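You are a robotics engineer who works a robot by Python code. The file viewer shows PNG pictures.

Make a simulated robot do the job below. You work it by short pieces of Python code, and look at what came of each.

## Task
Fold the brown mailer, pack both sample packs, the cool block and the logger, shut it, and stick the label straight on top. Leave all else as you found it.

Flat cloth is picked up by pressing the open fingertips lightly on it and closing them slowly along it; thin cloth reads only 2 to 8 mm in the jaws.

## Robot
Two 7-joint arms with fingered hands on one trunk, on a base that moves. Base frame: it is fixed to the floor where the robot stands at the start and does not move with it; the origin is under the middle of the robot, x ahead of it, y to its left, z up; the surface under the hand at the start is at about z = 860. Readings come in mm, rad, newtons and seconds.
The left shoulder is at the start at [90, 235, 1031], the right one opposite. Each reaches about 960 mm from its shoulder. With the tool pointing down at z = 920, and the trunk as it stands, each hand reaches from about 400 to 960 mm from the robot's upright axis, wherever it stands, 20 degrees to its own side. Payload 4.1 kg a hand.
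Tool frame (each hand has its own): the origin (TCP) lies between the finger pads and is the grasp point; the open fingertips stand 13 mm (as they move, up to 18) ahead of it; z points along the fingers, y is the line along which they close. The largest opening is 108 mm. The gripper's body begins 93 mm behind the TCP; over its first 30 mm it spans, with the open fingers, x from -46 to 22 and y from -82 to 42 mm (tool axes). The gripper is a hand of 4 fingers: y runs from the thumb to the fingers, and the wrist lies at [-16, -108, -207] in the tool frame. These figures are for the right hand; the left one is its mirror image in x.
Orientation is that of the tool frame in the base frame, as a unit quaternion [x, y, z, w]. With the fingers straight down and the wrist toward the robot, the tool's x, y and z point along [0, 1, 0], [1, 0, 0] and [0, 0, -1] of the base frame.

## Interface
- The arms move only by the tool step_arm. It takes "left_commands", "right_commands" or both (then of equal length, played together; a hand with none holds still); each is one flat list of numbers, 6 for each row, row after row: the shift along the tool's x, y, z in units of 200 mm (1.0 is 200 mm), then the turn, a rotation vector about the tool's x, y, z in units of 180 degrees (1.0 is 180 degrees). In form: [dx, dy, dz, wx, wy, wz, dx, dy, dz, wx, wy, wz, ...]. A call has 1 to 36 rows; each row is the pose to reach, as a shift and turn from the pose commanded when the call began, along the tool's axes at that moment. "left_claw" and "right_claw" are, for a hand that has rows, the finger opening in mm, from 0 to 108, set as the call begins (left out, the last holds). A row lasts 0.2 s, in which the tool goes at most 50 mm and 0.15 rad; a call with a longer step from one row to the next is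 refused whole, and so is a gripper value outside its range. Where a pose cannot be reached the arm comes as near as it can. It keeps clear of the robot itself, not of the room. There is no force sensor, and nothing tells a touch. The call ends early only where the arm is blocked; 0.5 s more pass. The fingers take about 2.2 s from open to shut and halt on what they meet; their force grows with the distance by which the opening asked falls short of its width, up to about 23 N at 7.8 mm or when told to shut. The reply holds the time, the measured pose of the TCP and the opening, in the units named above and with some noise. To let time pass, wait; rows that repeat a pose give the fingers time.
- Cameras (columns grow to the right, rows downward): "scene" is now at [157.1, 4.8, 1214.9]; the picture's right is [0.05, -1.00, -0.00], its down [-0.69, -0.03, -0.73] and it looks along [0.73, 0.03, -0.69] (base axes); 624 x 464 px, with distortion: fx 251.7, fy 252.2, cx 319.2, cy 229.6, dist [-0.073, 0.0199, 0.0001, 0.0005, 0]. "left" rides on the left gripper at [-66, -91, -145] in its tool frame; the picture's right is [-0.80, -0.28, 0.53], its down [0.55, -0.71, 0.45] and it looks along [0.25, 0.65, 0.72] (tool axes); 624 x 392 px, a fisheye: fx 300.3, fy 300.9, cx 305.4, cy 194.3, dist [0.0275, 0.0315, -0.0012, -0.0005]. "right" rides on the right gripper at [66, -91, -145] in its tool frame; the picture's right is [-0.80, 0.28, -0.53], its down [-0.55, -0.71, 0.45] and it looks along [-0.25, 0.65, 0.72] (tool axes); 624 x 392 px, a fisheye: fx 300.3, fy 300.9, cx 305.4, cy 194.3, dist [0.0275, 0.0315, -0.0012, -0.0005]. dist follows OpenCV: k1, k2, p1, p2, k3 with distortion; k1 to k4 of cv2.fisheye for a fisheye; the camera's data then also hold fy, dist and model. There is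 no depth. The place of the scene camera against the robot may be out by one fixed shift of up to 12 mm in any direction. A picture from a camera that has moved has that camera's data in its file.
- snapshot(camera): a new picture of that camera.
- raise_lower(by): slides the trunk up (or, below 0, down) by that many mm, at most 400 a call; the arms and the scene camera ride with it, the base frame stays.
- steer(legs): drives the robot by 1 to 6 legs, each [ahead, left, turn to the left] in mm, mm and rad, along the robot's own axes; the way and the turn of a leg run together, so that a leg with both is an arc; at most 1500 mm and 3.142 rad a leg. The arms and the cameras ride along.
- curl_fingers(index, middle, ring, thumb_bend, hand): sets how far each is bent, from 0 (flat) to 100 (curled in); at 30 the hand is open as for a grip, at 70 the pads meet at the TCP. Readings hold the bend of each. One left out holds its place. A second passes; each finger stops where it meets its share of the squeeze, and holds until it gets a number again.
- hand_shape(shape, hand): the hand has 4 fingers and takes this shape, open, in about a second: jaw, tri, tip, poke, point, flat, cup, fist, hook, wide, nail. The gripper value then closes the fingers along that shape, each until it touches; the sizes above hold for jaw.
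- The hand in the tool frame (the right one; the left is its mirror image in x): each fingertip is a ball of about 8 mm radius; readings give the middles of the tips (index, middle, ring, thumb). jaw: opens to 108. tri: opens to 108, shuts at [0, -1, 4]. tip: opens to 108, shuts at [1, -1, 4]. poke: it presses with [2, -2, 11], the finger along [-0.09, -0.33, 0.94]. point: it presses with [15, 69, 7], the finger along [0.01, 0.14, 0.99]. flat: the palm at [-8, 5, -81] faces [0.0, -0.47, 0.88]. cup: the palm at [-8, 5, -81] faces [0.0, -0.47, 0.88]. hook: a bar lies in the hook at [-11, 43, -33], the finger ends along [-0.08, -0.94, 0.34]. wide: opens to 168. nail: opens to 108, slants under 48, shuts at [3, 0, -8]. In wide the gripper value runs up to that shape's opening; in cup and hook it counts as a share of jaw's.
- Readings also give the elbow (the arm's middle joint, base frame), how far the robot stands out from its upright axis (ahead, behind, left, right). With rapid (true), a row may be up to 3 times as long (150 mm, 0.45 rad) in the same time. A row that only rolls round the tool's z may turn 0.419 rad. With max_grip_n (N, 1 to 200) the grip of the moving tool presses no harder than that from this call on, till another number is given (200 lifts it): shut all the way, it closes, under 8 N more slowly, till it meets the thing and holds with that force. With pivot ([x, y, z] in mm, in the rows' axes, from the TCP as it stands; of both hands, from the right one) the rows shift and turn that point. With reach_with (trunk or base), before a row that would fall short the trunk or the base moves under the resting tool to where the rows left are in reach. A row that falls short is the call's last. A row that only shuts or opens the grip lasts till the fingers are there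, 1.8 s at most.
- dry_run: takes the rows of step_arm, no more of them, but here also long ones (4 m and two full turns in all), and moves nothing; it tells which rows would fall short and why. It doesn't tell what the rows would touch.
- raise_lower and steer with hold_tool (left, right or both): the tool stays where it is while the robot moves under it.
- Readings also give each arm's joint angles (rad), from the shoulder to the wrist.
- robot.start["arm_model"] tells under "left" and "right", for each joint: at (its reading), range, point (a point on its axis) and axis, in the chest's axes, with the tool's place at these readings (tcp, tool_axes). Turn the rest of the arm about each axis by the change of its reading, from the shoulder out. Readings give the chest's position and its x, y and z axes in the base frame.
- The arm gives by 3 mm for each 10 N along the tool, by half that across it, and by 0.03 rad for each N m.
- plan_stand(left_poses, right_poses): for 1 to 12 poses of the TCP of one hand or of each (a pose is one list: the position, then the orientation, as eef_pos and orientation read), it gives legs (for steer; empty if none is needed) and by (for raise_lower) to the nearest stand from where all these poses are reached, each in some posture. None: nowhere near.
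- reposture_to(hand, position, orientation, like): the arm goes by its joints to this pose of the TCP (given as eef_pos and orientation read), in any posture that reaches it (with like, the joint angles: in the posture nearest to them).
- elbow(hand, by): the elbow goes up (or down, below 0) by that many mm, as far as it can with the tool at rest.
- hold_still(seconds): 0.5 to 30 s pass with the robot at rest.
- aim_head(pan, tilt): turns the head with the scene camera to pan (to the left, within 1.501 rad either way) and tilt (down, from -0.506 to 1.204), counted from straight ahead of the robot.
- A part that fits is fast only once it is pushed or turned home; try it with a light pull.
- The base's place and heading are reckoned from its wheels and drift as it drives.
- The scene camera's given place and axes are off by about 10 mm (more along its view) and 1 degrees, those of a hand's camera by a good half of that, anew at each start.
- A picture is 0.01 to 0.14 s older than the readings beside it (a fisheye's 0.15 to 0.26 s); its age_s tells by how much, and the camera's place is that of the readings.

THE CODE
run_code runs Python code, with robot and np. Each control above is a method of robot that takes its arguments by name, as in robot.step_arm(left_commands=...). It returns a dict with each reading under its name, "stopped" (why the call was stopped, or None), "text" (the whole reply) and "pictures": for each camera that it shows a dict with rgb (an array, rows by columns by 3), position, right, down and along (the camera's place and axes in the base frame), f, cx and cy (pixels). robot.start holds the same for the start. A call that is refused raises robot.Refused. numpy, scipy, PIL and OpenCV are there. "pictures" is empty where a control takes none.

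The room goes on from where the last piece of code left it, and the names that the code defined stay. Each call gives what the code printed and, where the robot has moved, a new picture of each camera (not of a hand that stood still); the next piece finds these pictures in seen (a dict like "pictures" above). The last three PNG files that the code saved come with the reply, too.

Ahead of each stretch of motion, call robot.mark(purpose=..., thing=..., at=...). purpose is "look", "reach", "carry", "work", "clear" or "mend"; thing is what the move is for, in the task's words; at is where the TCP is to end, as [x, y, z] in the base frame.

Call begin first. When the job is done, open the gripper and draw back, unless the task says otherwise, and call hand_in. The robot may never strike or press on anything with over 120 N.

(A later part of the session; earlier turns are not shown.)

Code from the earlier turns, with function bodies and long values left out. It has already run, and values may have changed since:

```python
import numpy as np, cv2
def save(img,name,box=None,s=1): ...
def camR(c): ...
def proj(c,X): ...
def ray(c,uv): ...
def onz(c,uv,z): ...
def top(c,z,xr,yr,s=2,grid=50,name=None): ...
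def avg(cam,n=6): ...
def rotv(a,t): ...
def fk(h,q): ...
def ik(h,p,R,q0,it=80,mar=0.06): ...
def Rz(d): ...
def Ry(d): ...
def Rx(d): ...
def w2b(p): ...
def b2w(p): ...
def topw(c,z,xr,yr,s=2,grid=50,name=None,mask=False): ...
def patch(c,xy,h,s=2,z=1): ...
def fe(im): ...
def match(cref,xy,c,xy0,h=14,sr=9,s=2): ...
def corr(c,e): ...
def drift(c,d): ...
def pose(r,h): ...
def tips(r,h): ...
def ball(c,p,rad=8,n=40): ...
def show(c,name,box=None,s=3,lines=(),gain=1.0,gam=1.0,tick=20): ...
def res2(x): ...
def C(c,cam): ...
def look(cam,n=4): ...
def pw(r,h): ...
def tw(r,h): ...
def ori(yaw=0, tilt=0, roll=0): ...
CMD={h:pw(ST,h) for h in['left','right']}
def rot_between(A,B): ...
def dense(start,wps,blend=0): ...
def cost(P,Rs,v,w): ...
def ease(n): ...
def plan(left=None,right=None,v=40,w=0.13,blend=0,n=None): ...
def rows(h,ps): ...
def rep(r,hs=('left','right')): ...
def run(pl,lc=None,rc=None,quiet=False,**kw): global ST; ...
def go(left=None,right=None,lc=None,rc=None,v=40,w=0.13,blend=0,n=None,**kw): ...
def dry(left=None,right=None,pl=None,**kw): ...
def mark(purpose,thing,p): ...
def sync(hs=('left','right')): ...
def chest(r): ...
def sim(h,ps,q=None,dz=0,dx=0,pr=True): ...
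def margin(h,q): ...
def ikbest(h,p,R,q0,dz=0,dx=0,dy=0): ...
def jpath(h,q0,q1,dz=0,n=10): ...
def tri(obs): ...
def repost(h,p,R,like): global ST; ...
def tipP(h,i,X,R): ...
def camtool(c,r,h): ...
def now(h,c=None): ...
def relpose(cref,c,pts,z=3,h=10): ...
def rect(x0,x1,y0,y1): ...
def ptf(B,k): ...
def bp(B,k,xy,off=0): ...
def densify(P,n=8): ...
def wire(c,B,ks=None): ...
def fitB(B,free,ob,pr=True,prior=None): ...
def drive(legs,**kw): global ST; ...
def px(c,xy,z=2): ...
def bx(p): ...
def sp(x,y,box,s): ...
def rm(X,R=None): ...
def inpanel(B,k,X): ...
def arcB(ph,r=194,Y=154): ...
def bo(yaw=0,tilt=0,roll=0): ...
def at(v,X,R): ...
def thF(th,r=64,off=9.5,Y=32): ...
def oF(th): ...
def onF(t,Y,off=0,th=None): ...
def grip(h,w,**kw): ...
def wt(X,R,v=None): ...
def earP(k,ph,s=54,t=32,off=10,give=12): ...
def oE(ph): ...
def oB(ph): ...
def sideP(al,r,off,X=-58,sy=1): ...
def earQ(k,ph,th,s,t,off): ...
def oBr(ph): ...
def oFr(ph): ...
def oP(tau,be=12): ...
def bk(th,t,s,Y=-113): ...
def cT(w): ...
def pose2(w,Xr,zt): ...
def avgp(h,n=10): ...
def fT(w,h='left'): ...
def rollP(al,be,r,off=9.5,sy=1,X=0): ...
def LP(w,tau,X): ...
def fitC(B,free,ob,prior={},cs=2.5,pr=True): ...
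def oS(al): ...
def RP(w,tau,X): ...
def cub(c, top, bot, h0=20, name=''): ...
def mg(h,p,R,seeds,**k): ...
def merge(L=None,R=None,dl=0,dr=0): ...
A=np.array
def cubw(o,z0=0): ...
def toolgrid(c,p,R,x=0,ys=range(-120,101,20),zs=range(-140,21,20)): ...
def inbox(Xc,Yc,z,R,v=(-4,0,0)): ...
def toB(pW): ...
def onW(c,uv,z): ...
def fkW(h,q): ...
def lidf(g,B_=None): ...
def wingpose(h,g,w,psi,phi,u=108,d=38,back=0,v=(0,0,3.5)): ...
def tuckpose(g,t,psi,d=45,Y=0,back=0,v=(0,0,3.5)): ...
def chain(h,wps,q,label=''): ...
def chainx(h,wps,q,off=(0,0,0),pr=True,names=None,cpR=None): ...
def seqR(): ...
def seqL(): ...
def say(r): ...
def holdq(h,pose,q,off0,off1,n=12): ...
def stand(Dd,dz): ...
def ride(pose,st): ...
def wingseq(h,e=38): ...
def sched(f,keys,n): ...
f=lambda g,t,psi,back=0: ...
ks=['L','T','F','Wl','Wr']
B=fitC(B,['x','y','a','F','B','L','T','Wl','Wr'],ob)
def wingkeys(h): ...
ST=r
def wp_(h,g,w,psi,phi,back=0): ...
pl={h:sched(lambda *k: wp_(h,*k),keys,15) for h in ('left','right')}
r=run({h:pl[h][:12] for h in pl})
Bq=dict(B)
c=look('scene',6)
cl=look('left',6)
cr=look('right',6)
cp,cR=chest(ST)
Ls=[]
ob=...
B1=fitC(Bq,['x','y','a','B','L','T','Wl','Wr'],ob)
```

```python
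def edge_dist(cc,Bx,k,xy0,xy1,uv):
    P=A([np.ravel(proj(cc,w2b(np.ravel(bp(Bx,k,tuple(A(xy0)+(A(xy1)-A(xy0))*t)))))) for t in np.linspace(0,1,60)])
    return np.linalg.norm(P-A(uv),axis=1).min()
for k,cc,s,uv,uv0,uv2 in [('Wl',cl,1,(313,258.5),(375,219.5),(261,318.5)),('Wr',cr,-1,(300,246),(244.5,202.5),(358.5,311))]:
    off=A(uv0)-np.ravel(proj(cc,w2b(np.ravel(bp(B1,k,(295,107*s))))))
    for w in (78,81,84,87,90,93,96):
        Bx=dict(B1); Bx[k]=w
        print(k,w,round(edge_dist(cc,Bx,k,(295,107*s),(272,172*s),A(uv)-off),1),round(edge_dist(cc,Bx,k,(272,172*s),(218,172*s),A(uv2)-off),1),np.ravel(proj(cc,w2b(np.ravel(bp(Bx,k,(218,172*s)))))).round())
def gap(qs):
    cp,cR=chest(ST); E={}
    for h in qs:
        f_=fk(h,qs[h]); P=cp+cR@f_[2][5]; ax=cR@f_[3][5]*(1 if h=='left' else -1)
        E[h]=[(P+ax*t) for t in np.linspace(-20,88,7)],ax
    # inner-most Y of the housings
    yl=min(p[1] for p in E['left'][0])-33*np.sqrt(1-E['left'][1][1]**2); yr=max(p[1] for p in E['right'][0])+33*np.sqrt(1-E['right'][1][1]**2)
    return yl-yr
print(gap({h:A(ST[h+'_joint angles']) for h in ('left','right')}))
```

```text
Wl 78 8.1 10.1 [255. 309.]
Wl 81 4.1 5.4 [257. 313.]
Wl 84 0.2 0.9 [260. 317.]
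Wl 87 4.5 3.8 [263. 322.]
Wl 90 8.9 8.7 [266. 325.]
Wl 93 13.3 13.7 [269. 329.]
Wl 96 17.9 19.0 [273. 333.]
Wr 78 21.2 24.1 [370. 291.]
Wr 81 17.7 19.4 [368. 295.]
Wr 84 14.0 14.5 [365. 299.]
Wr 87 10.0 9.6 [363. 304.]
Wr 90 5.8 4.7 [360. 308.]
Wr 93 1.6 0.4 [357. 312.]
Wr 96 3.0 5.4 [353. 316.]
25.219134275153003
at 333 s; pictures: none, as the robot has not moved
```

```python
from scipy.spatial.transform import Rotation as Rot
B=dict(B1); B.update(Wl=84,Wr=93.5)
def Rax(ax,deg): return Rot.from_rotvec(A(ax,float)/np.linalg.norm(ax)*np.radians(deg)).as_matrix()
Hh,eu,ni,ey=lidf(88); print(Hh)
C0=dict(CMD)
def down(h,dg,k,inw,dpsi):
    s=1 if h=='left' else -1
    p,R=C0[h]; v=A([0,-2,3.5]); P=p+R@v
    P=P-s*inw*ey
    R=Rax(eu,-s*dpsi)@R      # dpsi>0: wrist swings outward
    Dl=Rax(ey,-dg); P=Hh+Dl@(P-Hh); R=Rax(ey,-dg*k)@R
    return P-R@v,R
for h in C0: print(h,(down(h,0,0,0,4)[0]+down(h,0,0,0,4)[1]@A([0,-108,-207])-C0[h][0]-C0[h][1]@A([0,-108,-207])).round())
for k in (0.5,0.65,0.8):
  for dpsi in (2,5):
    qs={h:A(ST[h+'_joint angles']) for h in C0}; out=[]
    for dg in np.arange(4,42,4):
        f_=min(1,dg/12)
        for h in qs:
            p,R=down(h,dg,k,(8 if h=='left' else 2)*f_,dpsi*f_); qs[h],wst=sim(h,[(p,R)],qs[h],pr=False)
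        out.append(round(gap(qs)))
    print(k,dpsi,out,qs['left'].round(2),qs['right'].round(2),p.round(),R[:,2].round(2))
```

```text
[  0.3  -68.15  78.66]
left [-1. 15. -0.]
right [ -1. -15.  -0.]
0.5 2 [27, 33, 39, 45, 51, 59, 67, 77, 89, 101] [ 0.41  0.25 -0.73  1.48 -1.05 -1.05  2.77] [ 0.4   0.25 -0.67  1.46 -1.07 -0.9   2.78] [ -99. -168.  130.] [ 0.9   0.39 -0.2 ]
0.5 5 [34, 47, 60, 66, 72, 79, 88, 98, 110, 123] [ 0.4   0.27 -0.71  1.5  -1.05 -0.98  2.74] [ 0.38  0.26 -0.65  1.47 -1.07 -0.83  2.75] [ -99. -168.  130.] [ 0.88  0.43 -0.21]
0.65 2 [28, 35, 44, 52, 61, 72, 85, 100, 112, 110] [ 0.42  0.27 -0.74  1.41 -1.2  -1.03  2.94] [ 0.34  0.17 -0.55  1.37 -1.35 -0.77  2.94] [ -99. -168.  130.] [ 0.91  0.39 -0.1 ]
0.65 5 [35, 49, 65, 73, 82, 93, 106, 122, 135, 132] [ 0.41  0.28 -0.73  1.42 -1.22 -0.96  2.92] [ 0.35  0.2  -0.56  1.38 -1.34 -0.72  2.94] [ -99. -168.  130.] [ 0.9   0.43 -0.11]
0.8 2 [29, 38, 49, 59, 73, 88, 106, 110, 109, 128] [ 0.33  0.18 -0.6   1.36 -1.38 -0.9   2.94] [ 0.27  0.12 -0.45  1.34 -1.47 -0.69  2.94] [ -99. -168.  129.] [ 0.92  0.39 -0.01]
0.8 5 [36, 52, 70, 81, 94, 110, 128, 133, 131, 152] [ 0.3   0.17 -0.53  1.36 -1.45 -0.8   2.94] [ 0.26  0.14 -0.44  1.35 -1.48 -0.63  2.94] [ -99. -168.  129.] [ 0.9   0.43 -0.02]
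at 333 s; pictures: none, as the robot has not moved
```

```python
K=0.55
pl={h:[down(h,dg,K,(8 if h=='left' else 2)*min(1,dg/13),1*min(1,dg/13)) for dg in (3,7,11,15,19)] for h in C0}
dry(pl=pl)
mark('work','mailer lid',pl['right'][-1][0])
r=run(pl,max_grip_n=8); say(r)
print(r['left_fingertips'],r['right_fingertips'])
Bq=dict(B); Bq.update(L=180-B['B']-69,Wl=94,Wr=94)
c=look('scene',6); cl=look('left',6); cr=look('right',6)
show(c,'s.png',(230,100,400,245),6,gam=0.7,tick=10,lines=wire(c,Bq,ks)); show(cl,'l.png',(120,150,440,392),4,gam=0.5,tick=10); show(cr,'r.png',(180,135,520,392),4,gam=0.5,tick=10)
```

```text
5 every row is in reach
left fingertips at the last pose, as now bent (base frame): [[512.0, 346.0, 1035.0], [504.0, 349.0, 1017.0], [495.0, 356.0, 1003.0], [502.0, 333.0, 1026.0]]
right fingertips at the last pose, as now bent (base frame): [[548.0, 146.0, 1032.0], [543.0, 143.0, 1014.0], [536.0, 132.0, 999.0], [534.0, 158.0, 1023.0]]
t 334.6 rows 5
left tcp [-75.2  37.6 171. ] err [-2.4  6.9  3.8] [-0.4 -0.5  1.5] w 0.0 q [ 0.5   0.22 -0.67  1.58 -0.77 -1.2   2.47] elb [-539.  233.  100.]
   tips [[-64.2, 41.2, 179.5], [-70.8, 42.5, 160.9], [-78.9, 50.1, 147.1], [-77.2, 25.9, 167.7]]
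right tcp [ -75.5 -174.2  168.7] err [-1.  -6.9  6.4] [ 0.6 -0.4 -1. ] w 1.8 q [ 0.48  0.22 -0.62  1.58 -0.73 -1.07  2.43] elb [-566. -341.   98.]
   tips [[-63.5, -179.5, 176.3], [-70.5, -181.4, 158.9], [-78.9, -187.6, 143.9], [-78.0, -162.4, 166.0]]
[[-9.7, 9.0, 5.4], [9.6, 4.7, 5.5], [26.5, 6.1, 0.4], [0.4, -11.8, 3.5]] [[8.7, 10.9, 5.9], [-9.8, 7.2, 5.0], [-27.5, 7.1, 0.5], [0.0, -12.0, 3.1]]
at 335 s; pictures: scene, right, left, s.png, l.png, r.png
```

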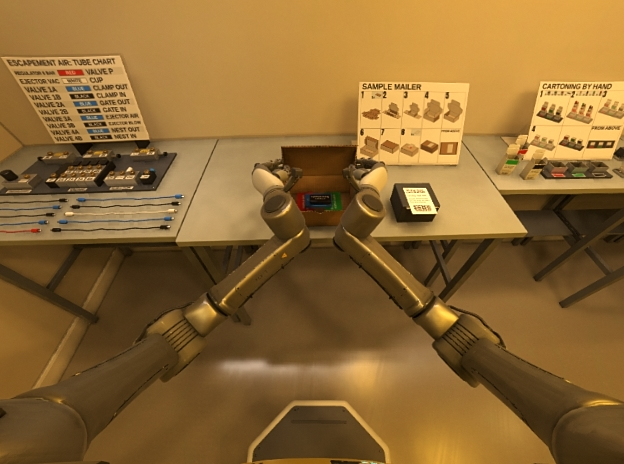

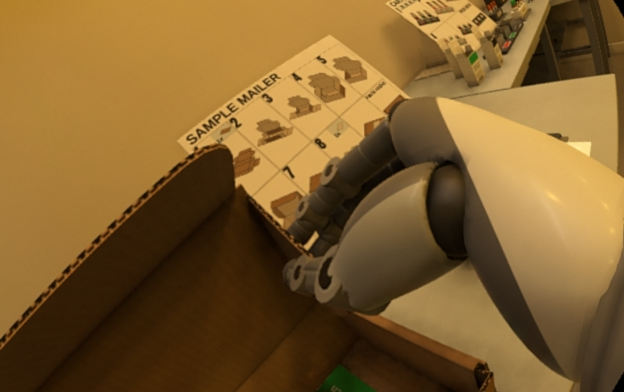

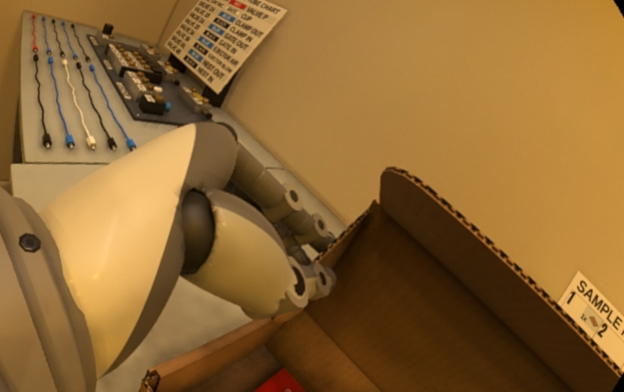

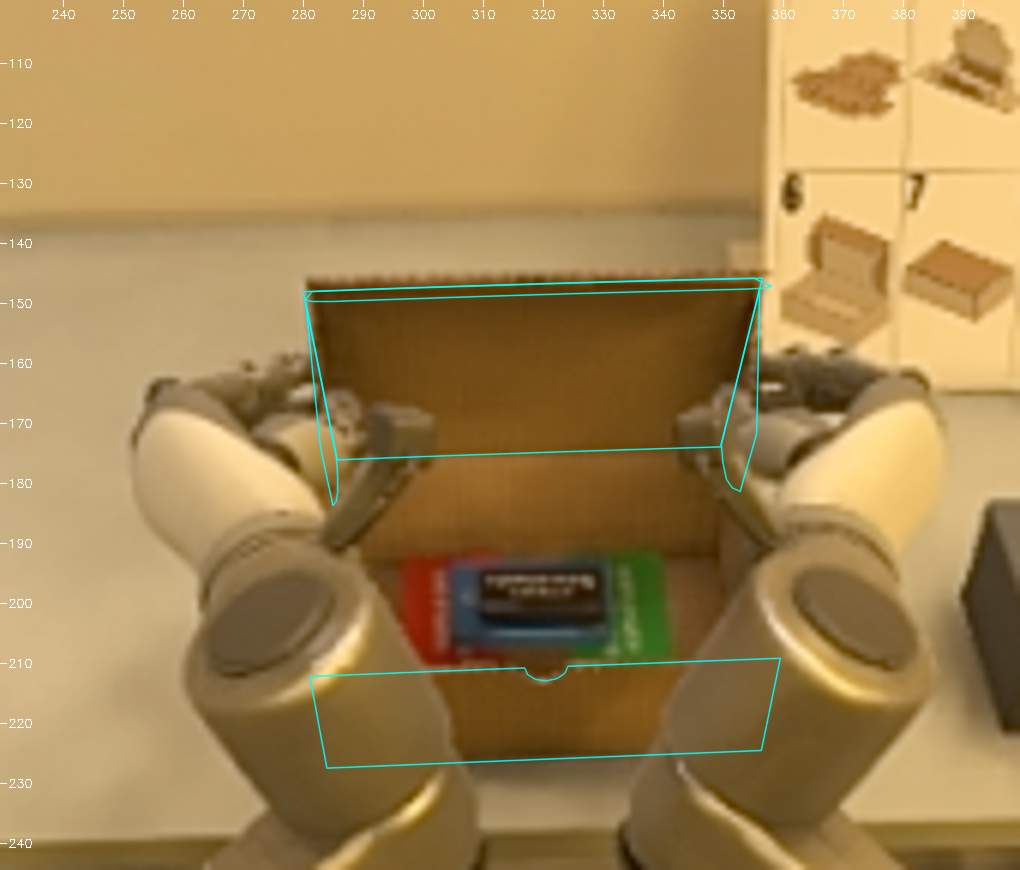

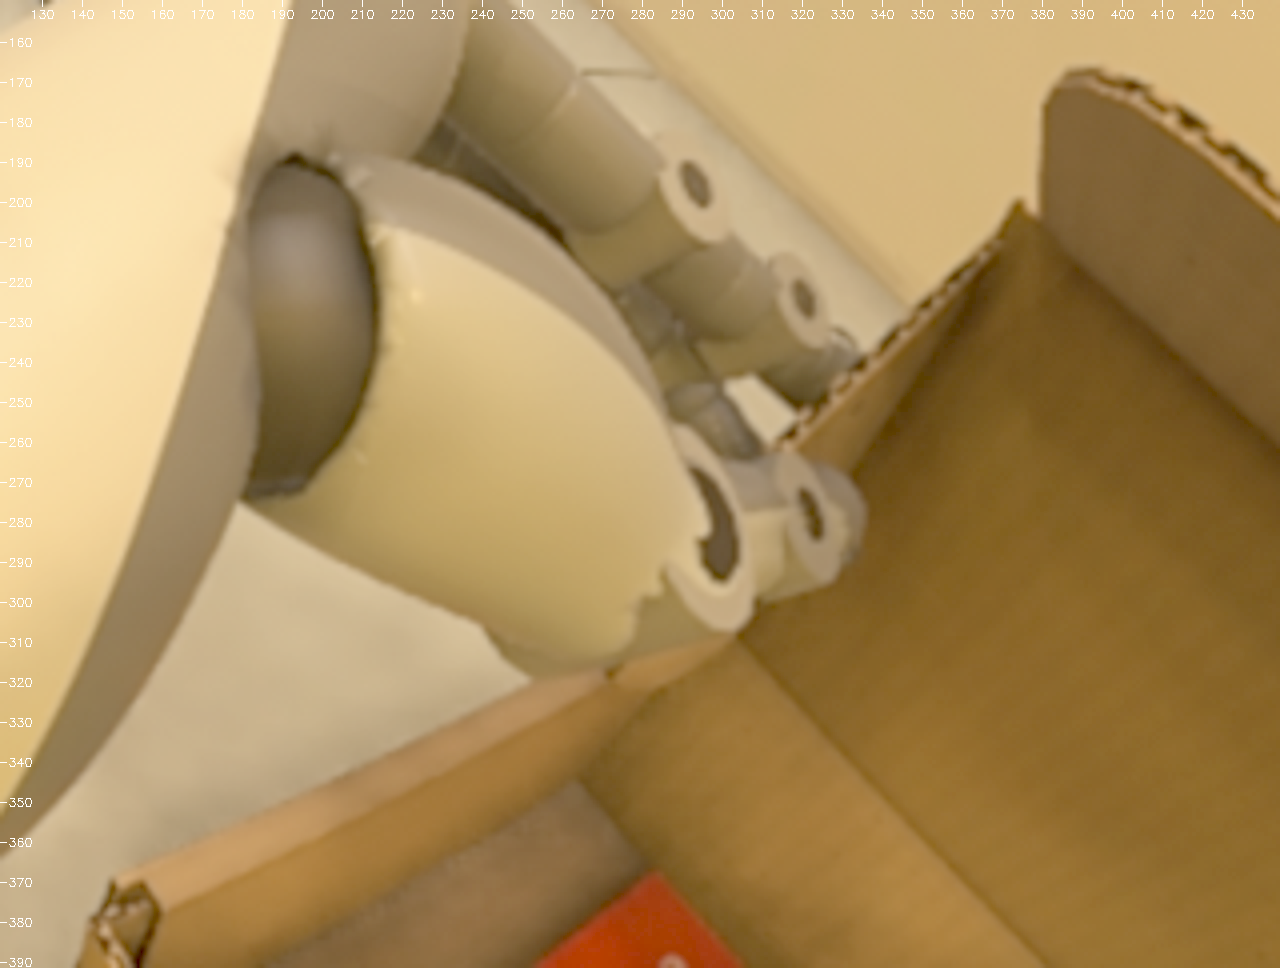

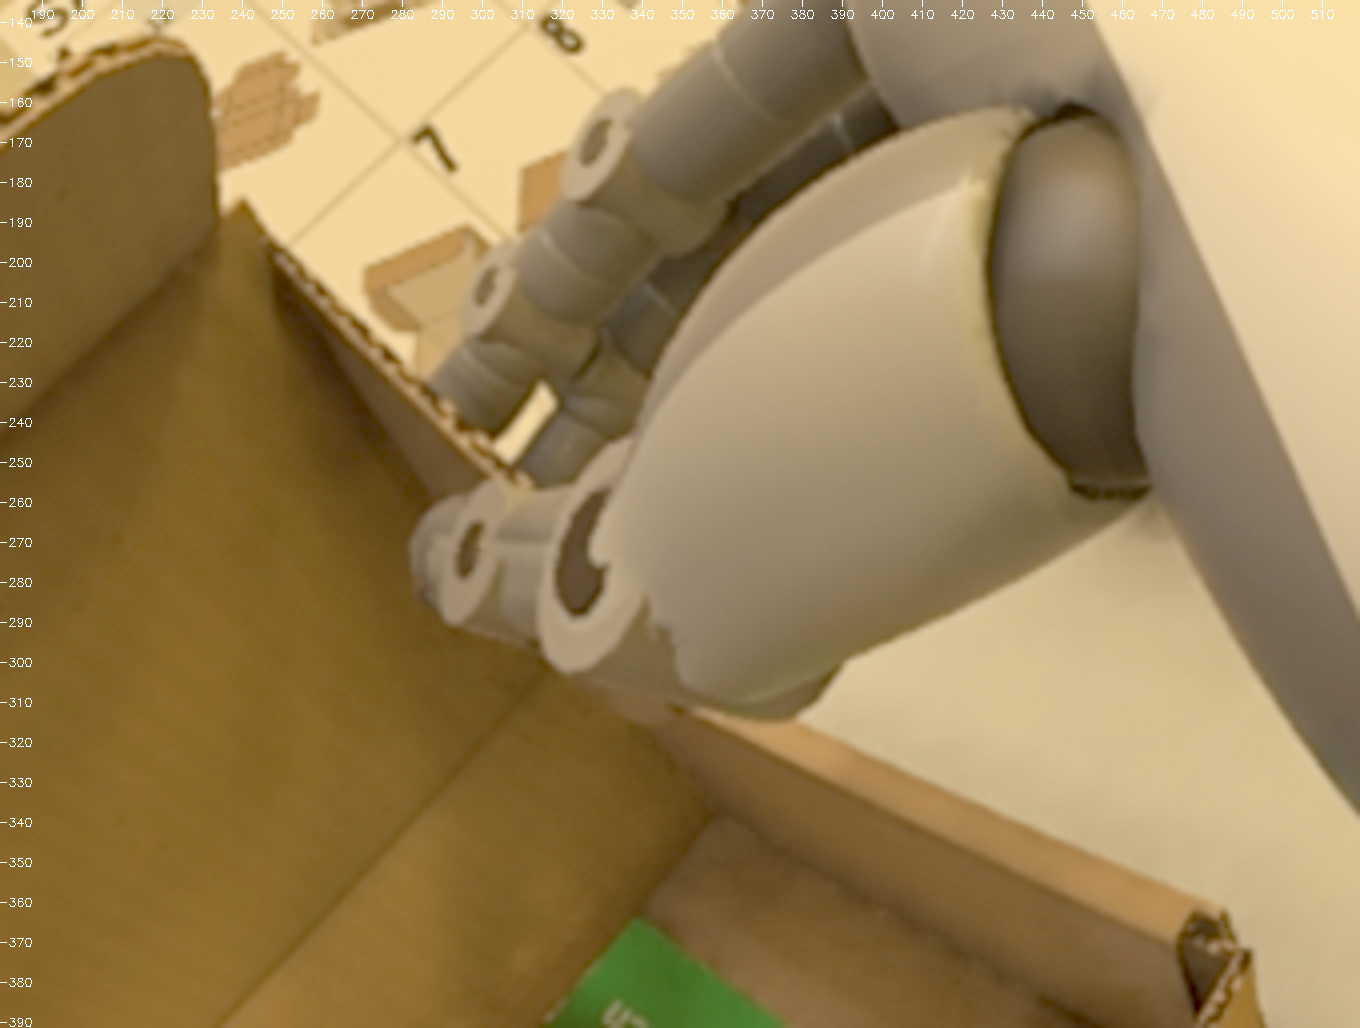

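```python
ob=[(c,'L',(154,0),(318,174.6)),(c,'base',(-79,0),(320,225.3)),(c,'F',(-142,0),(320,212.8)),(c,'T',(370,0),(319,145.2)),
(cl,'L',(303,107),(374,199.5)),(cl,'L',(155,105.5),(303.5,308.5)),(cl,'base',(76,110.7),(263,343.5)),(cl,'Wl',(295,107),(369.5,209.5)),(cl,'Pl',(-75.5,196.6),(153,369.5)),(cl,'F',(-152.5,114.7),(143,379)),
(cr,'L',(303,-107),(240,184.5)),(cr,'L',(155,-105.5),(316,301)),(cr,'base',(76,-110.7),(358,337.5)),(cr,'Wr',(295,-107),(247,195)),(cr,'Pr',(-75.5,-196.6),(481,362.5)),(cr,'F',(-152.5,-114.7),(491.5,372))]
B1=fitC(Bq,['x','y','a','B','F','L','T'],ob); print(180-B1['B']-B1['L'])
for k,cc,s,uv,uv0,uv2 in [('Wl',cl,1,(316,259),(369.5,209.5),(271.5,318)),('Wr',cr,-1,(308,253),(247,195),(348.5,311.5))]:
    off=A(uv0)-np.ravel(proj(cc,w2b(np.ravel(bp(B1,k,(295,107*s))))))
    for w in (84,87,90,93,96,99):
        Bx=dict(B1); Bx[k]=w
        print(k,w,round(edge_dist(cc,Bx,k,(295,107*s),(272,172*s),A(uv)-off),1),round(edge_dist(cc,Bx,k,(272,172*s),(218,172*s),A(uv2)-off),1),np.ravel(proj(cc,w2b(np.ravel(bp(Bx,k,(218,172*s)))))).round())
B1.update(Wl=92,Wr=94)
for h,k in (('left','Wl'),('right','Wr')): print([np.round(inpanel(B1,k,t),1).tolist() for t in tw(ST,h)])
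```

```text
{'x': -81.4, 'y': -68.9, 'a': 0.1, 'B': 85.9, 'F': 85.0, 'L': 22.6, 'T': 42.1} z 1.8 cam [('scene', array([-1.2,  0.2, -0.8])), ('left', array([-0.9, -0.2,  2.3])), ('right', array([2.4, 0. , 2.1]))] res [ 0.  -0.2 -0.2  0.8 -0.1 -0.1  0.2 -0.  -0.1 -0.2  0.3 -2.  -0.9  0.1 -1.1 -1.6  0.9  4.8  0.2  0.7  0.6 -0.   0.5 -1.6  2.3 -0.1 -0.4 -1.2 -1.5  4.3 -0.2  0.3]
71.51395913902309
Wl 84 12.8 14.6 [262. 304.]
Wl 87 9.0 10.0 [265. 308.]
Wl 90 4.9 5.5 [268. 311.]
Wl 93 0.8 1.0 [271. 315.]
Wl 96 3.6 3.8 [274. 318.]
Wl 99 7.8 8.7 [278. 322.]
Wr 84 19.0 20.8 [359. 293.]
Wr 87 14.5 16.0 [357. 297.]
Wr 90 9.8 11.1 [354. 301.]
Wr 93 4.9 6.3 [350. 305.]
Wr 96 0.6 1.4 [347. 309.]
Wr 99 5.2 3.7 [343. 312.]
[[270.4, 136.7, -4.1], [254.8, 148.8, -5.8], [244.3, 160.6, -13.9], [263.3, 153.3, 10.6]]
[[267.2, -137.1, -5.7], [252.9, -149.1, -8.5], [241.3, -161.4, -15.6], [262.0, -155.2, 10.2]]
at 335 s; pictures: none, as the robot has not moved
```

```python
def kk(dg): return (19*0.55+(dg-19)*0.47)/dg
pl={h:[down(h,dg,kk(dg),(8 if h=='left' else 2),1) for dg in (22.5,27,32,37,42,46)] for h in C0}
dry(pl=pl)
for h in pl: sim(h,pl[h],A(ST[h+'_joint angles']))
mark('work','mailer lid',pl['right'][-1][0])
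r=run(pl); say(r)
print(r['left_fingertips'],r['right_fingertips'])
Bq=dict(B1); Bq.update(L=180-B1['B']-44,Wl=93,Wr=95)
c=look('scene',6); cl=look('left',6); cr=look('right',6)
show(c,'s.png',(230,130,400,265),6,gam=0.7,tick=10,lines=wire(c,Bq,ks)); show(cl,'l.png',None,2,gam=0.5); show(cr,'r.png',None,2,gam=0.5)
```

```text
6 every row is in reach
left fingertips at the last pose, as now bent (base frame): [[480.0, 342.0, 997.0], [476.0, 344.0, 977.0], [469.0, 350.0, 961.0], [472.0, 326.0, 982.0]]
right fingertips at the last pose, as now bent (base frame): [[519.0, 140.0, 991.0], [517.0, 137.0, 973.0], [513.0, 129.0, 955.0], [505.0, 154.0, 978.0]]
left worst 0.0 q [ 0.41  0.26 -0.76  1.43 -1.15 -1.06  2.89] elbow [-570.  253.   85.]
right worst 0.0 q [ 0.38  0.25 -0.68  1.41 -1.19 -0.9   2.92] elbow [-603. -352.   81.]
t 336.4 rows 6
left tcp [-107.5   35.   128.9] err [-2.5  4.7  3.1] [-0.6 -0.8  0.8] w 0.0 q [ 0.4   0.26 -0.76  1.46 -1.16 -1.08  2.9 ] elb [-571.  255.   84.]
   tips [[-96.8, 38.2, 140.7], [-103.1, 39.4, 120.2], [-109.1, 43.6, 103.6], [-109.3, 22.0, 124.7]]
right tcp [-105.7 -172.8  123.6] err [-1.7 -5.   4.6] [ 0.9 -0.6 -1.1] w 1.9 q [ 0.37  0.25 -0.67  1.44 -1.19 -0.92  2.91] elb [-605. -351.   80.]
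   tips [[-96.5, -178.4, 134.1], [-99.7, -178.7, 114.8], [-105.2, -182.3, 97.5], [-107.4, -161.0, 120.5]]
[[-10.8, 9.9, 7.1], [9.4, 3.5, 3.6], [26.7, 0.9, -1.2], [0.5, -13.3, 3.6]] [[9.0, 10.9, 5.0], [-9.8, 5.6, 4.5], [-27.6, 2.8, 0.4], [0.0, -12.0, 3.1]]
at 336 s; pictures: scene, right, left, s.png, l.png, r.png
```

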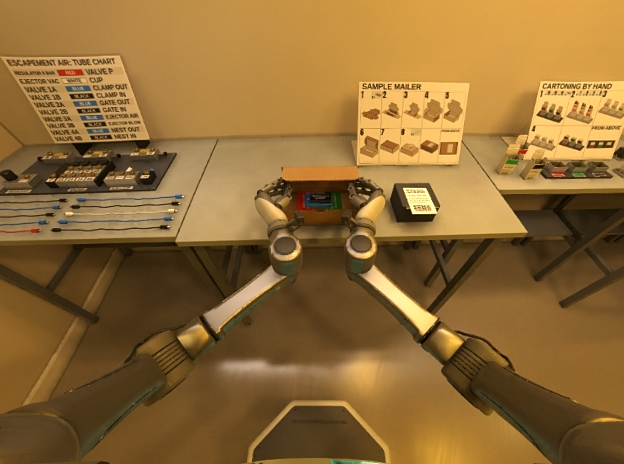

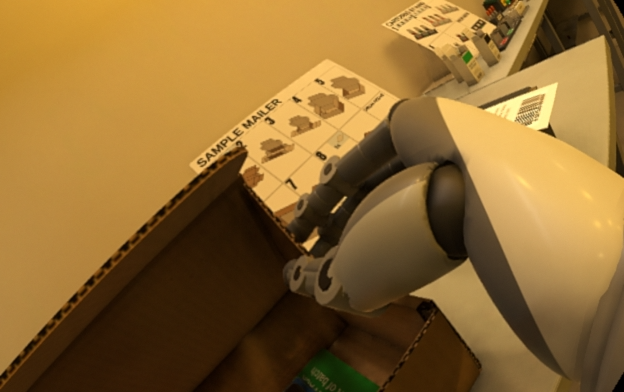

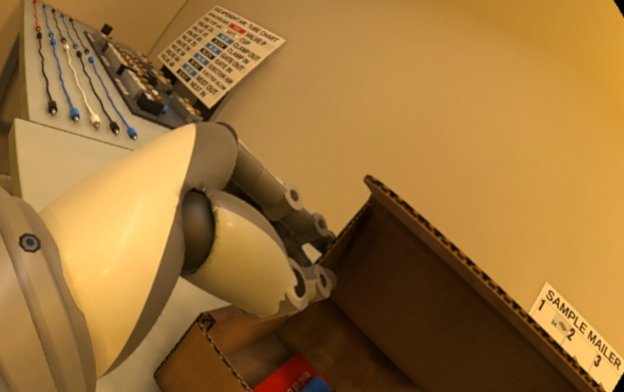

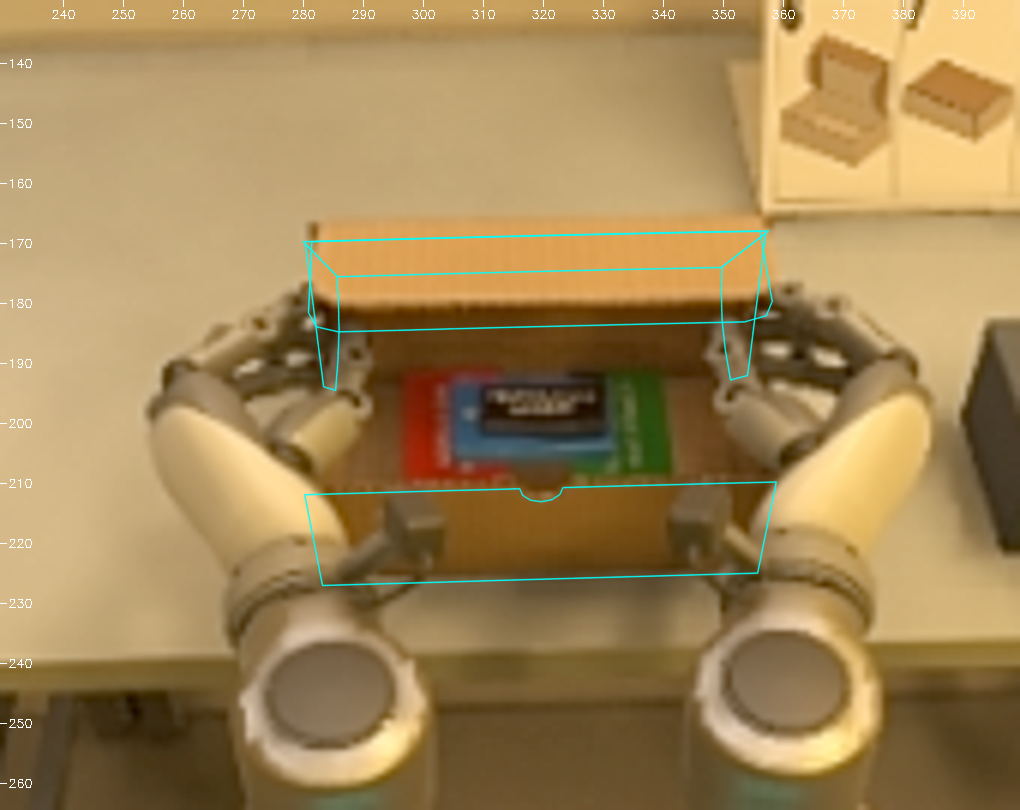

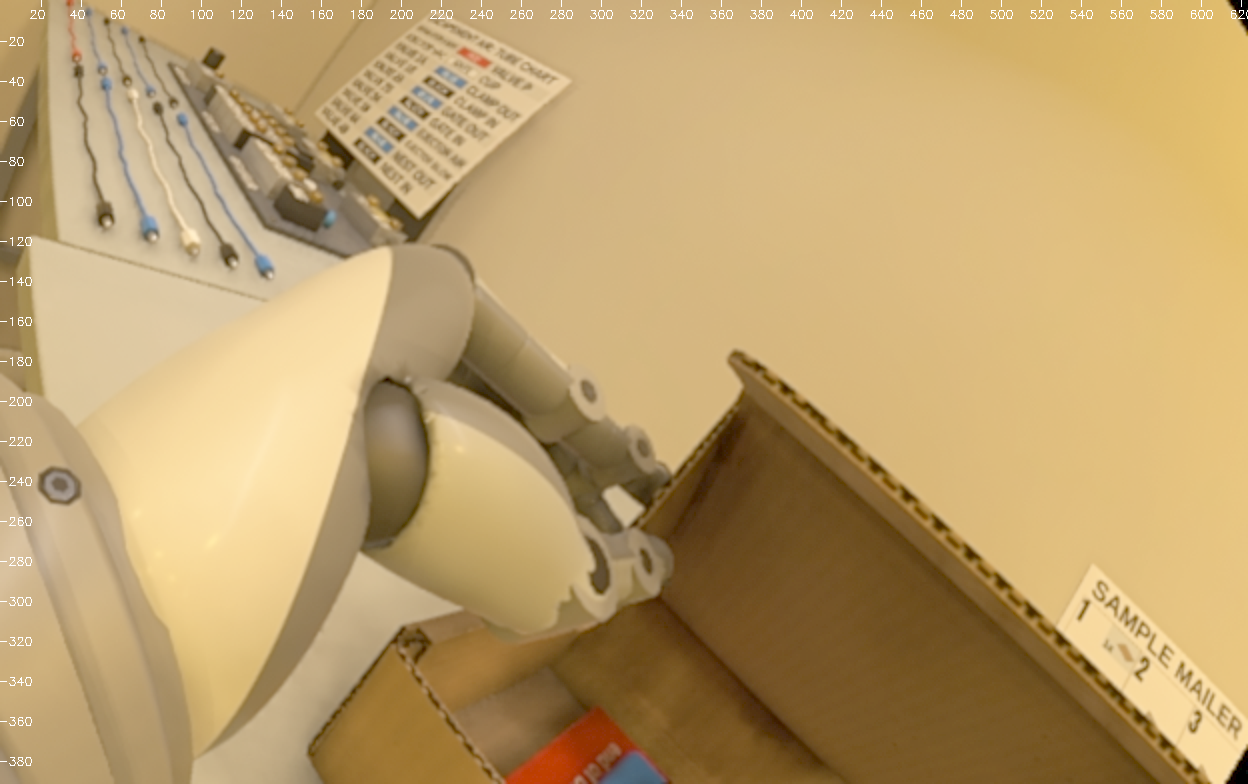

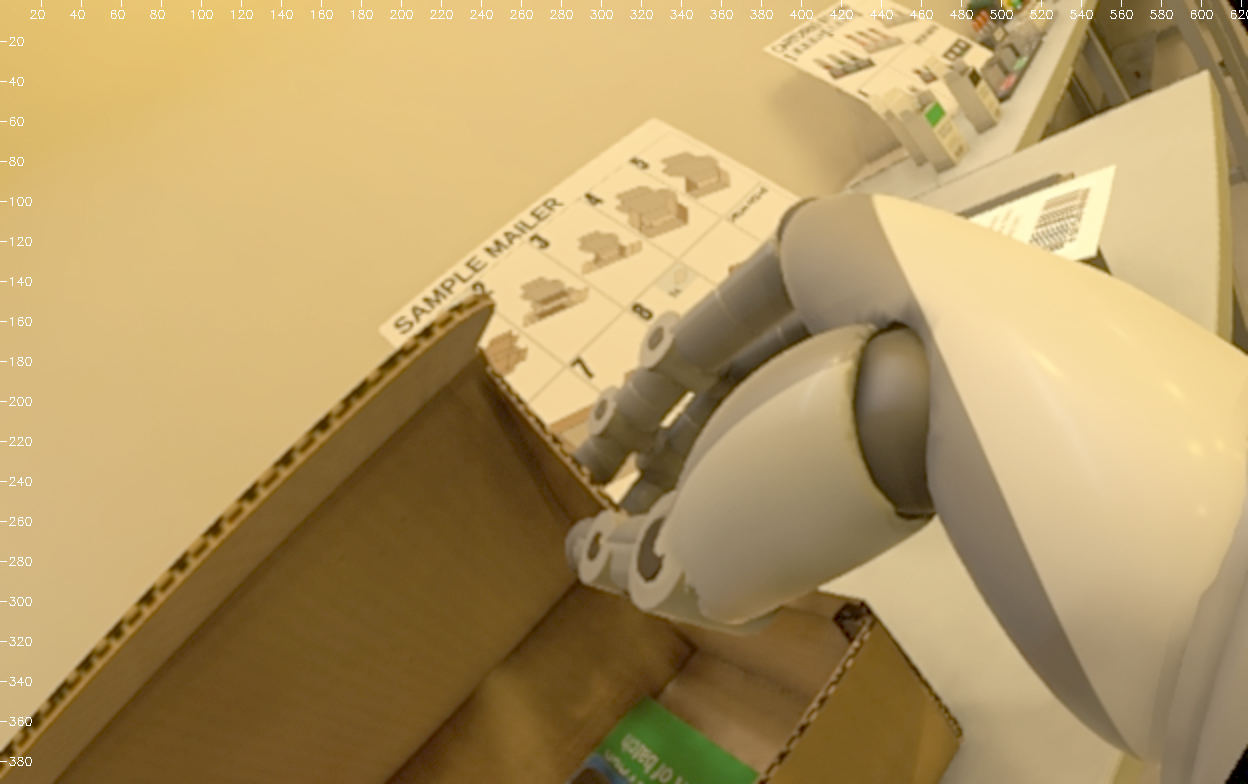

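```python
show(cl,'l.png',(140,160,440,392),4,gam=0.45,tick=10); show(cr,'r.png',(200,135,500,392),4,gam=0.45,tick=10); show(c,'s.png',(260,150,380,235),9,gam=0.7,tick=10)
```

```text
at 336 s; pictures: l.png, r.png, s.png
```

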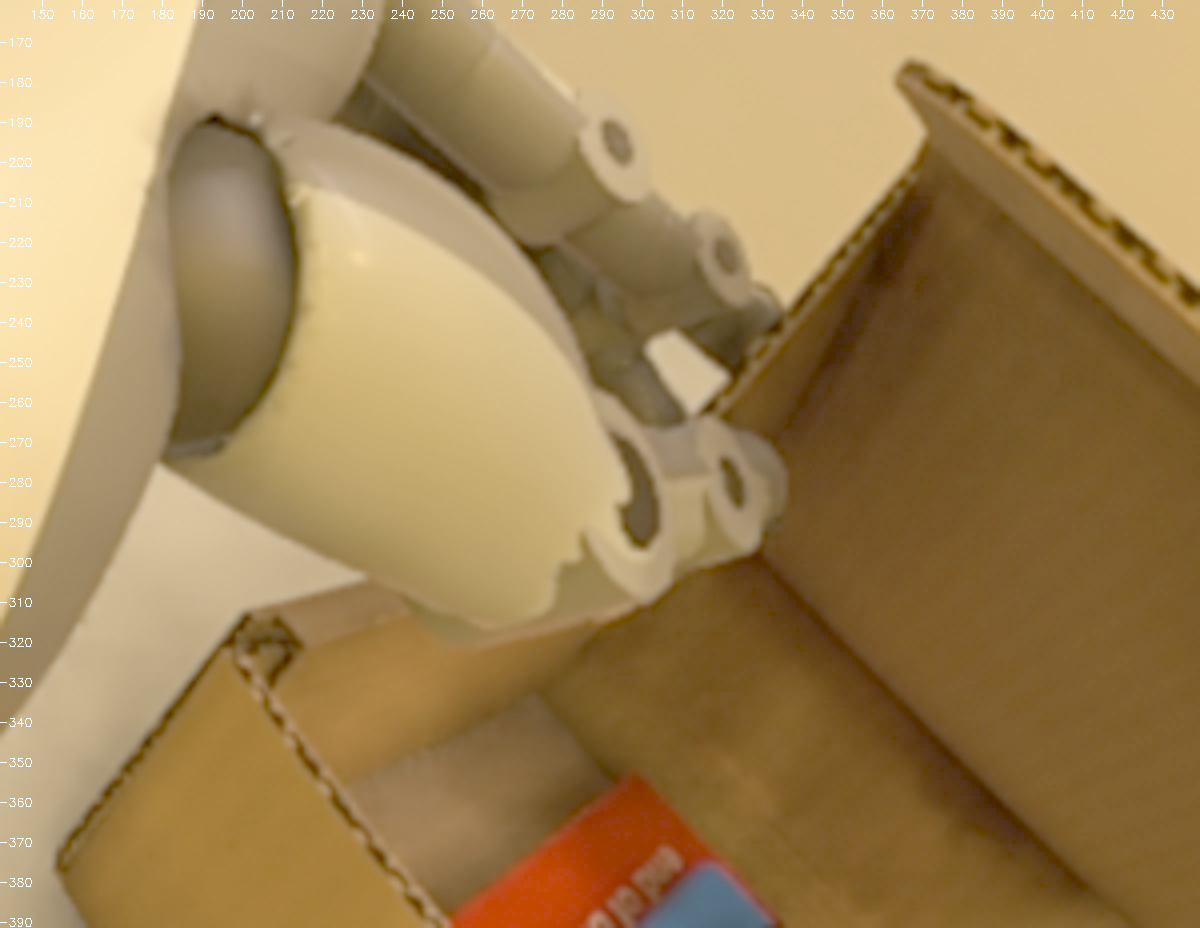

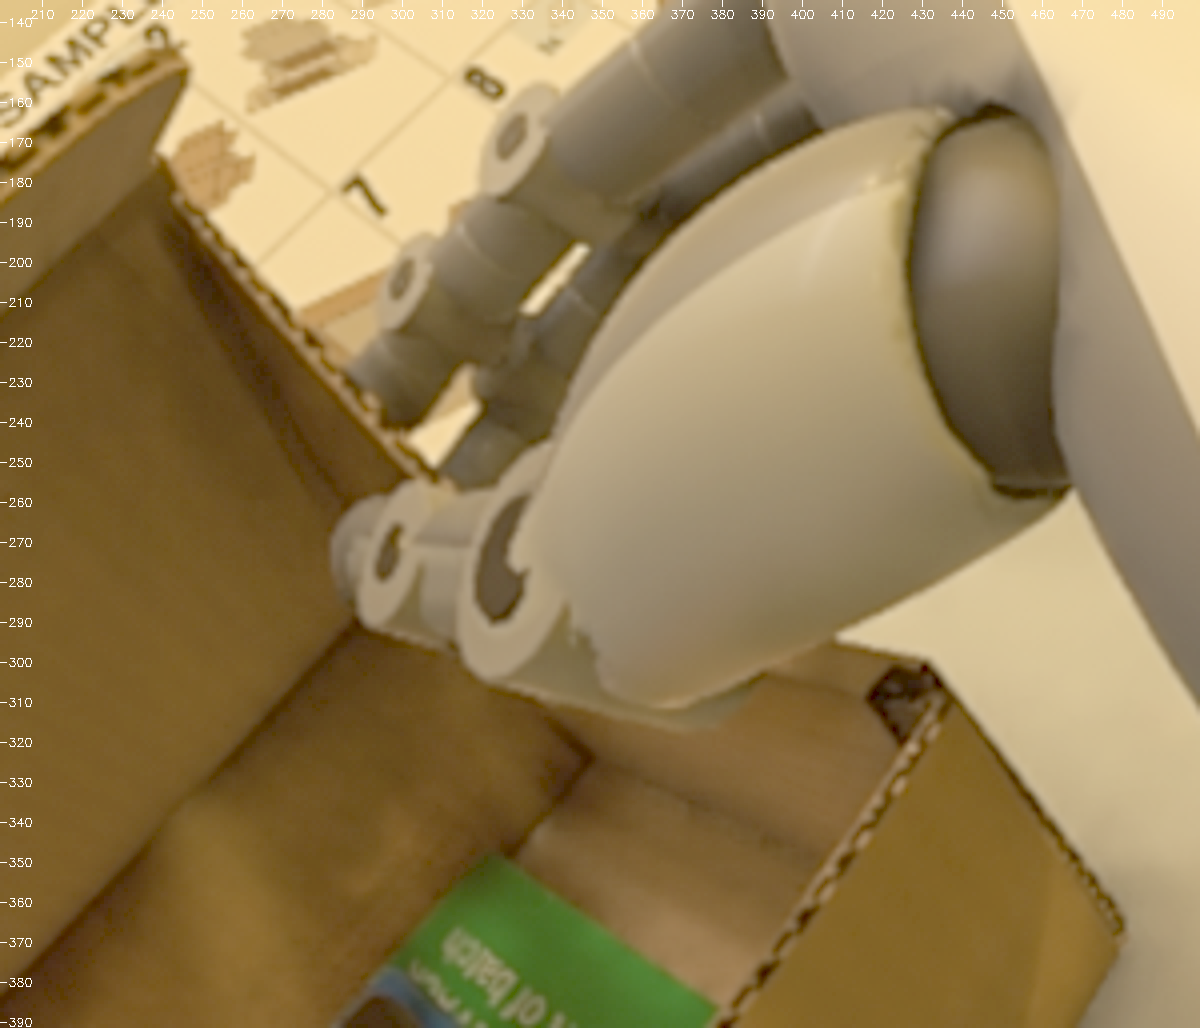

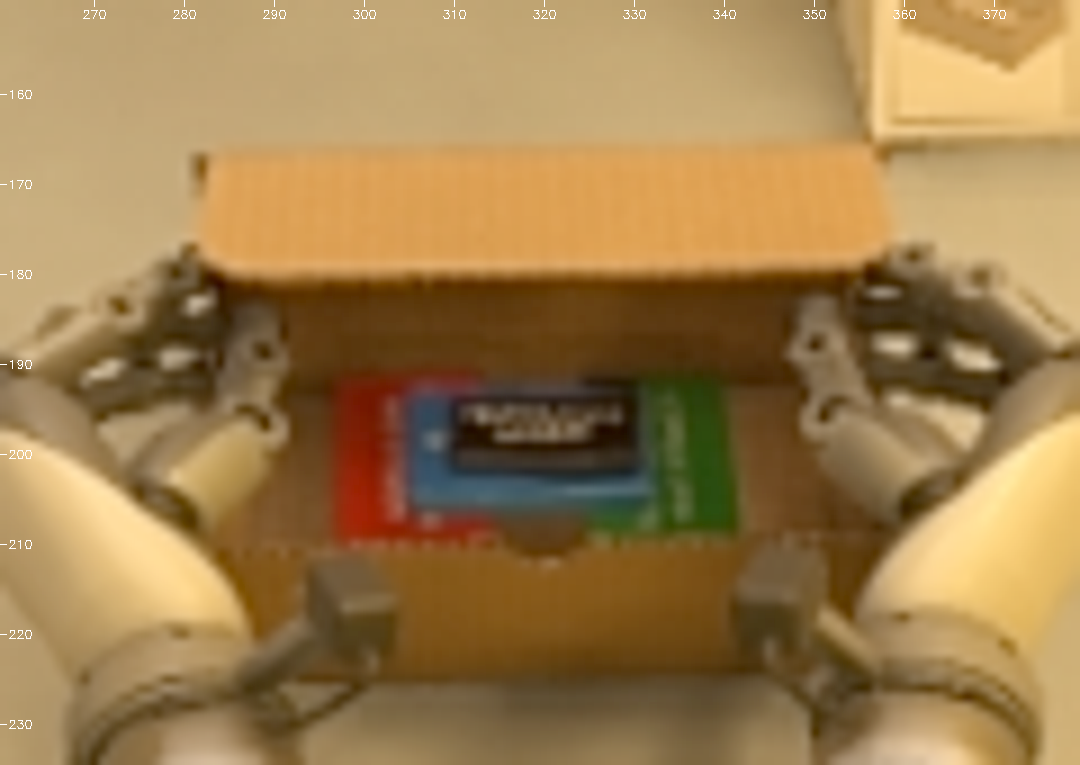

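```python
ob=[(c,'base',(-79,0),(320.3,224.6)),(c,'F',(-142,0),(320.2,211.8)),(c,'T',(370,0),(320,179.8)),(c,'L',(303,107),(281.3,166.6)),(c,'L',(303,-107),(358,165.6)),(c,'T',(356,-101),(358.6,176.3)),
(cl,'base',(76,110.7),(273.5,332.5)),(cl,'Wl',(295,107),(369,201)),(cl,'F',(-152.5,114.7),(198.5,321)),(cl,'base',(-79,119),(153.5,376.5)),(cl,'T',(366,97),(366,176)),
(cr,'L',(303,-107),(240,173)),(cr,'base',(76,-110.7),(347.5,323)),(cr,'Wr',(295,-107),(244.5,185)),(cr,'F',(-152.5,-114.7),(435.5,308)),(cr,'base',(-79,-119),(481,368)),(cr,'T',(366,-97),(244,149))]
B1=fitC(Bq,['x','y','a','B','F','L','T'],ob); gA=180-B1['B']-B1['L']; print(gA)
B=dict(B1)
for h,k in (('left','Wl'),('right','Wr')): print([np.round(inpanel(B1,k,t),1).tolist() for t in tw(ST,h)])
for xy in [(161,121),(172,138),(192,155),(218,172),(272,172)]: print(xy,toB(bp(B,'Wl',xy)).round(1),toB(bp(B,'Wr',(xy[0],-xy[1]))).round(1))
print(toB(bp(B,'T',(303,0))),toB(bp(B,'T',(370,0))),toB(bp(B,'F',(-152.5,50))),toB(lidf(gA)[0]))
for w in (40,50,60,70,80): print(w,np.round(fT(w,'right'),1))
```

```text
{'x': -77.2, 'y': -70.3, 'a': -0.6, 'B': 86.1, 'F': 83.4, 'L': 49.1, 'T': 40.0} z 1.8 cam [('scene', array([-2. ,  1. , -1.7])), ('left', array([1. , 0.7, 0.1])), ('right', array([ 0.7, -1.8, -0. ]))] res [-0.3  0.1 -0.1 -0.1  0.3  0.1 -0.5  0.3  0.2  0.   0.1  0.   0.7 -1.  -0.5 -0.5 -0.2  0.3 -1.  -1.1  0.8  1.1  0.1  0.7  0.6 -0.2  0.2 -2.2 -0.6  2.1  0.  -0.5  0.
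 -0.2]
44.85599389970788
[[270.8, 135.5, -2.7], [260.8, 154.4, -4.8], [253.4, 170.2, -9.8], [268.3, 156.4, 12.6]]
[[264.3, -138.3, -4.1], [253.0, -154.1, -5.9], [244.7, -169.8, -10.9], [262.6, -157.2, 11.7]]
(161, 121) [ 67.5 106.3  73.6] [  67.5 -105.8   73.7]
(172, 138) [ 47.7 105.4  69.4] [  47.7 -104.3   69.4]
(192, 155) [ 21.5 104.5  71.4] [  21.6 -102.8   71.5]
(218, 172) [ -8.9 103.6  77.7] [  -8.8 -101.3   77.9]
(272, 172) [-47.2 103.6 115.8] [ -47.  -101.3  115.9]
[-23.35  -0.   183.71] [-90.11  -0.   189.36] [-85.68  50.    76.8 ] [82.27 -0.   78.62]
40 [-10.  28.   4.]
50 [-10.  33.   4.]
60 [-10.  38.   4.]
70 [-10.  43.   4.]
80 [-10.  48.   4.]
at 336 s; pictures: none, as the robot has not moved
```

```python
Hh,eu,ni,ey=lidf(gA); eX=np.cross(ey,A([0,0,1.]))
RP=Rax(ey,-14)@bo(-85); print(RP.round(2))
IXL=A([-9.3,26,4])
def press(g,u=82,Y=0,up=0,R=None,v=IXL):
    R=RP if R is None else R
    H,eu,ni,ey=lidf(g); return H+u*eu+Y*ey-(9.5+up)*ni-R@v,R
pL,RL=CMD['left']
def slerp(Ra,Rb,f): return Ra@Rot.from_rotvec(Rot.from_matrix(Ra.T@Rb).as_rotvec()*f).as_matrix()
print(np.degrees(np.linalg.norm(Rot.from_matrix(RL.T@RP).as_rotvec())))
p0,R0=down('left',48.5,kk(48.5),4,1)
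wpl=[(p0-R0[:,2]*25,R0),(p0-R0[:,2]*62+ey*14,R0),(bx((-75,190,175)),slerp(R0,RP,0.25)),(bx((10,150,215)),slerp(R0,RP,0.62)),(bx((42,55,190)),slerp(R0,RP,0.93)),press(43,up=22)]
sv=CMD['left']; CMD['left']=(p0,R0); plL=plan(left=wpl,v=34,w=0.135,blend=15); CMD['left']=sv
plL['left']=[down('left',47.2,kk(47.2),6,1),(p0,R0)]+plL['left']
plR={'right':[down('right',47.2,kk(47.2),0,1),down('right',48.5,kk(48.5),-3,1)]}
pl=merge(plL,plR)
for a in pl['left']: print(toB(a[0]).round(),a[1][:,2].round(2),toB(a[0]+a[1]@A([2,-26,3])).round(),toB(a[0]+a[1]@A([-9,26,4])).round())
dry(pl=pl)
chainx('left',[CMD['left']]+wpl+[press(43),press(20),press(0)],ST['left_joint angles'])
```

```text
[[ 0.97  0.07  0.24]
 [ 0.08 -1.   -0.  ]
 [ 0.24  0.02 -0.97]]
149.45106718193423
[-28. 104. 118.] [ 0.92 -0.37 -0.14] [-35.  80. 109.] [-14. 123. 133.]
[-28. 106. 115.] [ 0.92 -0.37 -0.13] [-36.  82. 107.] [-15. 125. 130.]
[-39. 110. 117.] [ 0.92 -0.37 -0.13] [-46.  86. 108.] [-25. 129. 132.]
[-60. 122. 120.] [ 0.92 -0.37 -0.13] [-67.  98. 111.] [-46. 141. 135.]
[-83. 142. 125.] [ 0.92 -0.37 -0.14] [-91. 119. 116.] [-70. 161. 140.]
[-83. 152. 135.] [ 0.89 -0.43 -0.17] [-93. 131. 123.] [-68. 169. 151.]
[-81. 162. 145.] [ 0.85 -0.49 -0.21] [-92. 142. 131.] [-65. 175. 163.]
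[-79. 171. 155.] [ 0.81 -0.53 -0.25] [-91. 154. 140.] [-62. 181. 174.]
[-77. 181. 165.] [ 0.76 -0.57 -0.3 ] [-91. 166. 148.] [-59. 187. 185.]
[-74. 188. 175.] [ 0.72 -0.6  -0.36] [-88. 177. 156.] [-56. 191. 196.]
[-63. 184. 181.] [ 0.67 -0.62 -0.41] [-79. 176. 161.] [-45. 184. 202.]
[-52. 179. 186.] [ 0.62 -0.63 -0.47] [-68. 174. 166.] [-34. 175. 207.]
[-40. 174. 191.] [ 0.57 -0.63 -0.53] [-56. 172. 170.] [-23. 166. 212.]
[-29. 168. 197.] [ 0.52 -0.62 -0.59] [-45. 170. 176.] [-13. 157. 216.]
[-18. 163. 202.] [ 0.48 -0.6  -0.65] [-33. 168. 181.] [ -3. 149. 220.]
[ -6. 158. 207.] [ 0.43 -0.57 -0.7 ] [-21. 166. 187.] [  7. 140. 224.]
[  5. 152. 213.] [ 0.39 -0.53 -0.75] [ -9. 164. 193.] [ 17. 132. 228.]
[ 13. 141. 213.] [ 0.35 -0.48 -0.8 ] [  0. 156. 195.] [ 23. 119. 226.]
[ 18. 126. 209.] [ 0.32 -0.43 -0.84] [  7. 143. 192.] [ 26. 102. 219.]
[ 23. 111. 205.] [ 0.29 -0.37 -0.88] [ 13. 130. 190.] [ 29.  85. 213.]
[ 28.  96. 201.] [ 0.27 -0.31 -0.91] [ 20. 117. 188.] [ 32.  69. 206.]
[ 33.  81. 197.] [ 0.25 -0.24 -0.94] [ 27. 104. 186.] [ 35.  53. 200.]
[ 38.  65. 193.] [ 0.24 -0.16 -0.96] [ 34.  90. 184.] [ 38.  38. 193.]
[ 44.  49. 184.] [ 0.24 -0.09 -0.97] [ 42.  74. 178.] [ 41.  21. 181.]
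[ 48.  34. 170.] [ 0.24 -0.03 -0.97] [ 47.  60. 166.] [ 43.   7. 165.]
[ 50.  27. 163.] [ 0.24 -0.   -0.97] [ 50.  53. 160.] [ 44.   0. 158.]
26 every row is in reach
left fingertips at the last pose, as now bent (base frame): [[555.0, 267.0, 1014.0], [572.0, 279.0, 1022.0], [586.0, 285.0, 1031.0], [558.0, 292.0, 1020.0]]
right fingertips at the last pose, as now bent (base frame): [[518.0, 135.0, 985.0], [516.0, 134.0, 967.0], [510.0, 130.0, 948.0], [505.0, 151.0, 971.0]]
1 [-128.   45.  119.] [ 0.35  0.29 -0.77  1.49 -1.19 -1.08  2.92] mar 0.08 err 0.0 elb [-589.  270.   79.] wr [-361.   30.  103.]
2 [-162.   73.  124.] [ 0.27  0.36 -0.77  1.63 -1.18 -1.09  2.89] mar 0.1 err 0.0 elb [-621.  299.   74.] wr [-395.   58.  108.]
3 [-150.  121.  175.] [ 0.36  0.84 -0.8   1.78 -1.07 -0.64  2.71] mar 0.13 err 0.1 elb [-596.  450.  177.] wr [-367.  209.  171.]
4 [-66.  80. 215.] [ 0.76  0.83 -0.67  1.35 -1.23  0.43  2.42] mar 0.29 err 0.2 elb [-479.  422.  260.] wr [-198.  250.  306.]
5 [-35. -16. 190.] [ 1.21  0.57 -0.93  0.84 -1.32  0.96  1.99] mar 0.6 err 0.2 elb [-372.  287.  347.] wr [-90. 116. 376.]
6 [-27. -44. 163.] [ 1.29  0.44 -1.    0.63 -1.34  1.04  1.84] mar 0.6 err 0.0 elb [-359.  228.  358.] wr [-70.  66. 366.]
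7 [-42. -44. 147.] [ 1.25  0.47 -1.01  0.73 -1.37  1.01  1.89] mar 0.7 err 0.0 elb [-364.  245.  345.] wr [-85.  66. 350.]
8 [-63. -44. 121.] [ 1.19  0.5  -1.03  0.84 -1.4   0.96  1.94] mar 0.76 err 0.0 elb [-372.  263.  328.] wr [-105.   66.  324.]
9 [-71. -44.  94.] [ 1.15  0.5  -1.03  0.86 -1.41  0.92  1.94] mar 0.83 err 0.0 elb [-378.  266.  313.] wr [-113.   66.  296.]
at 336 s; pictures: scene
```

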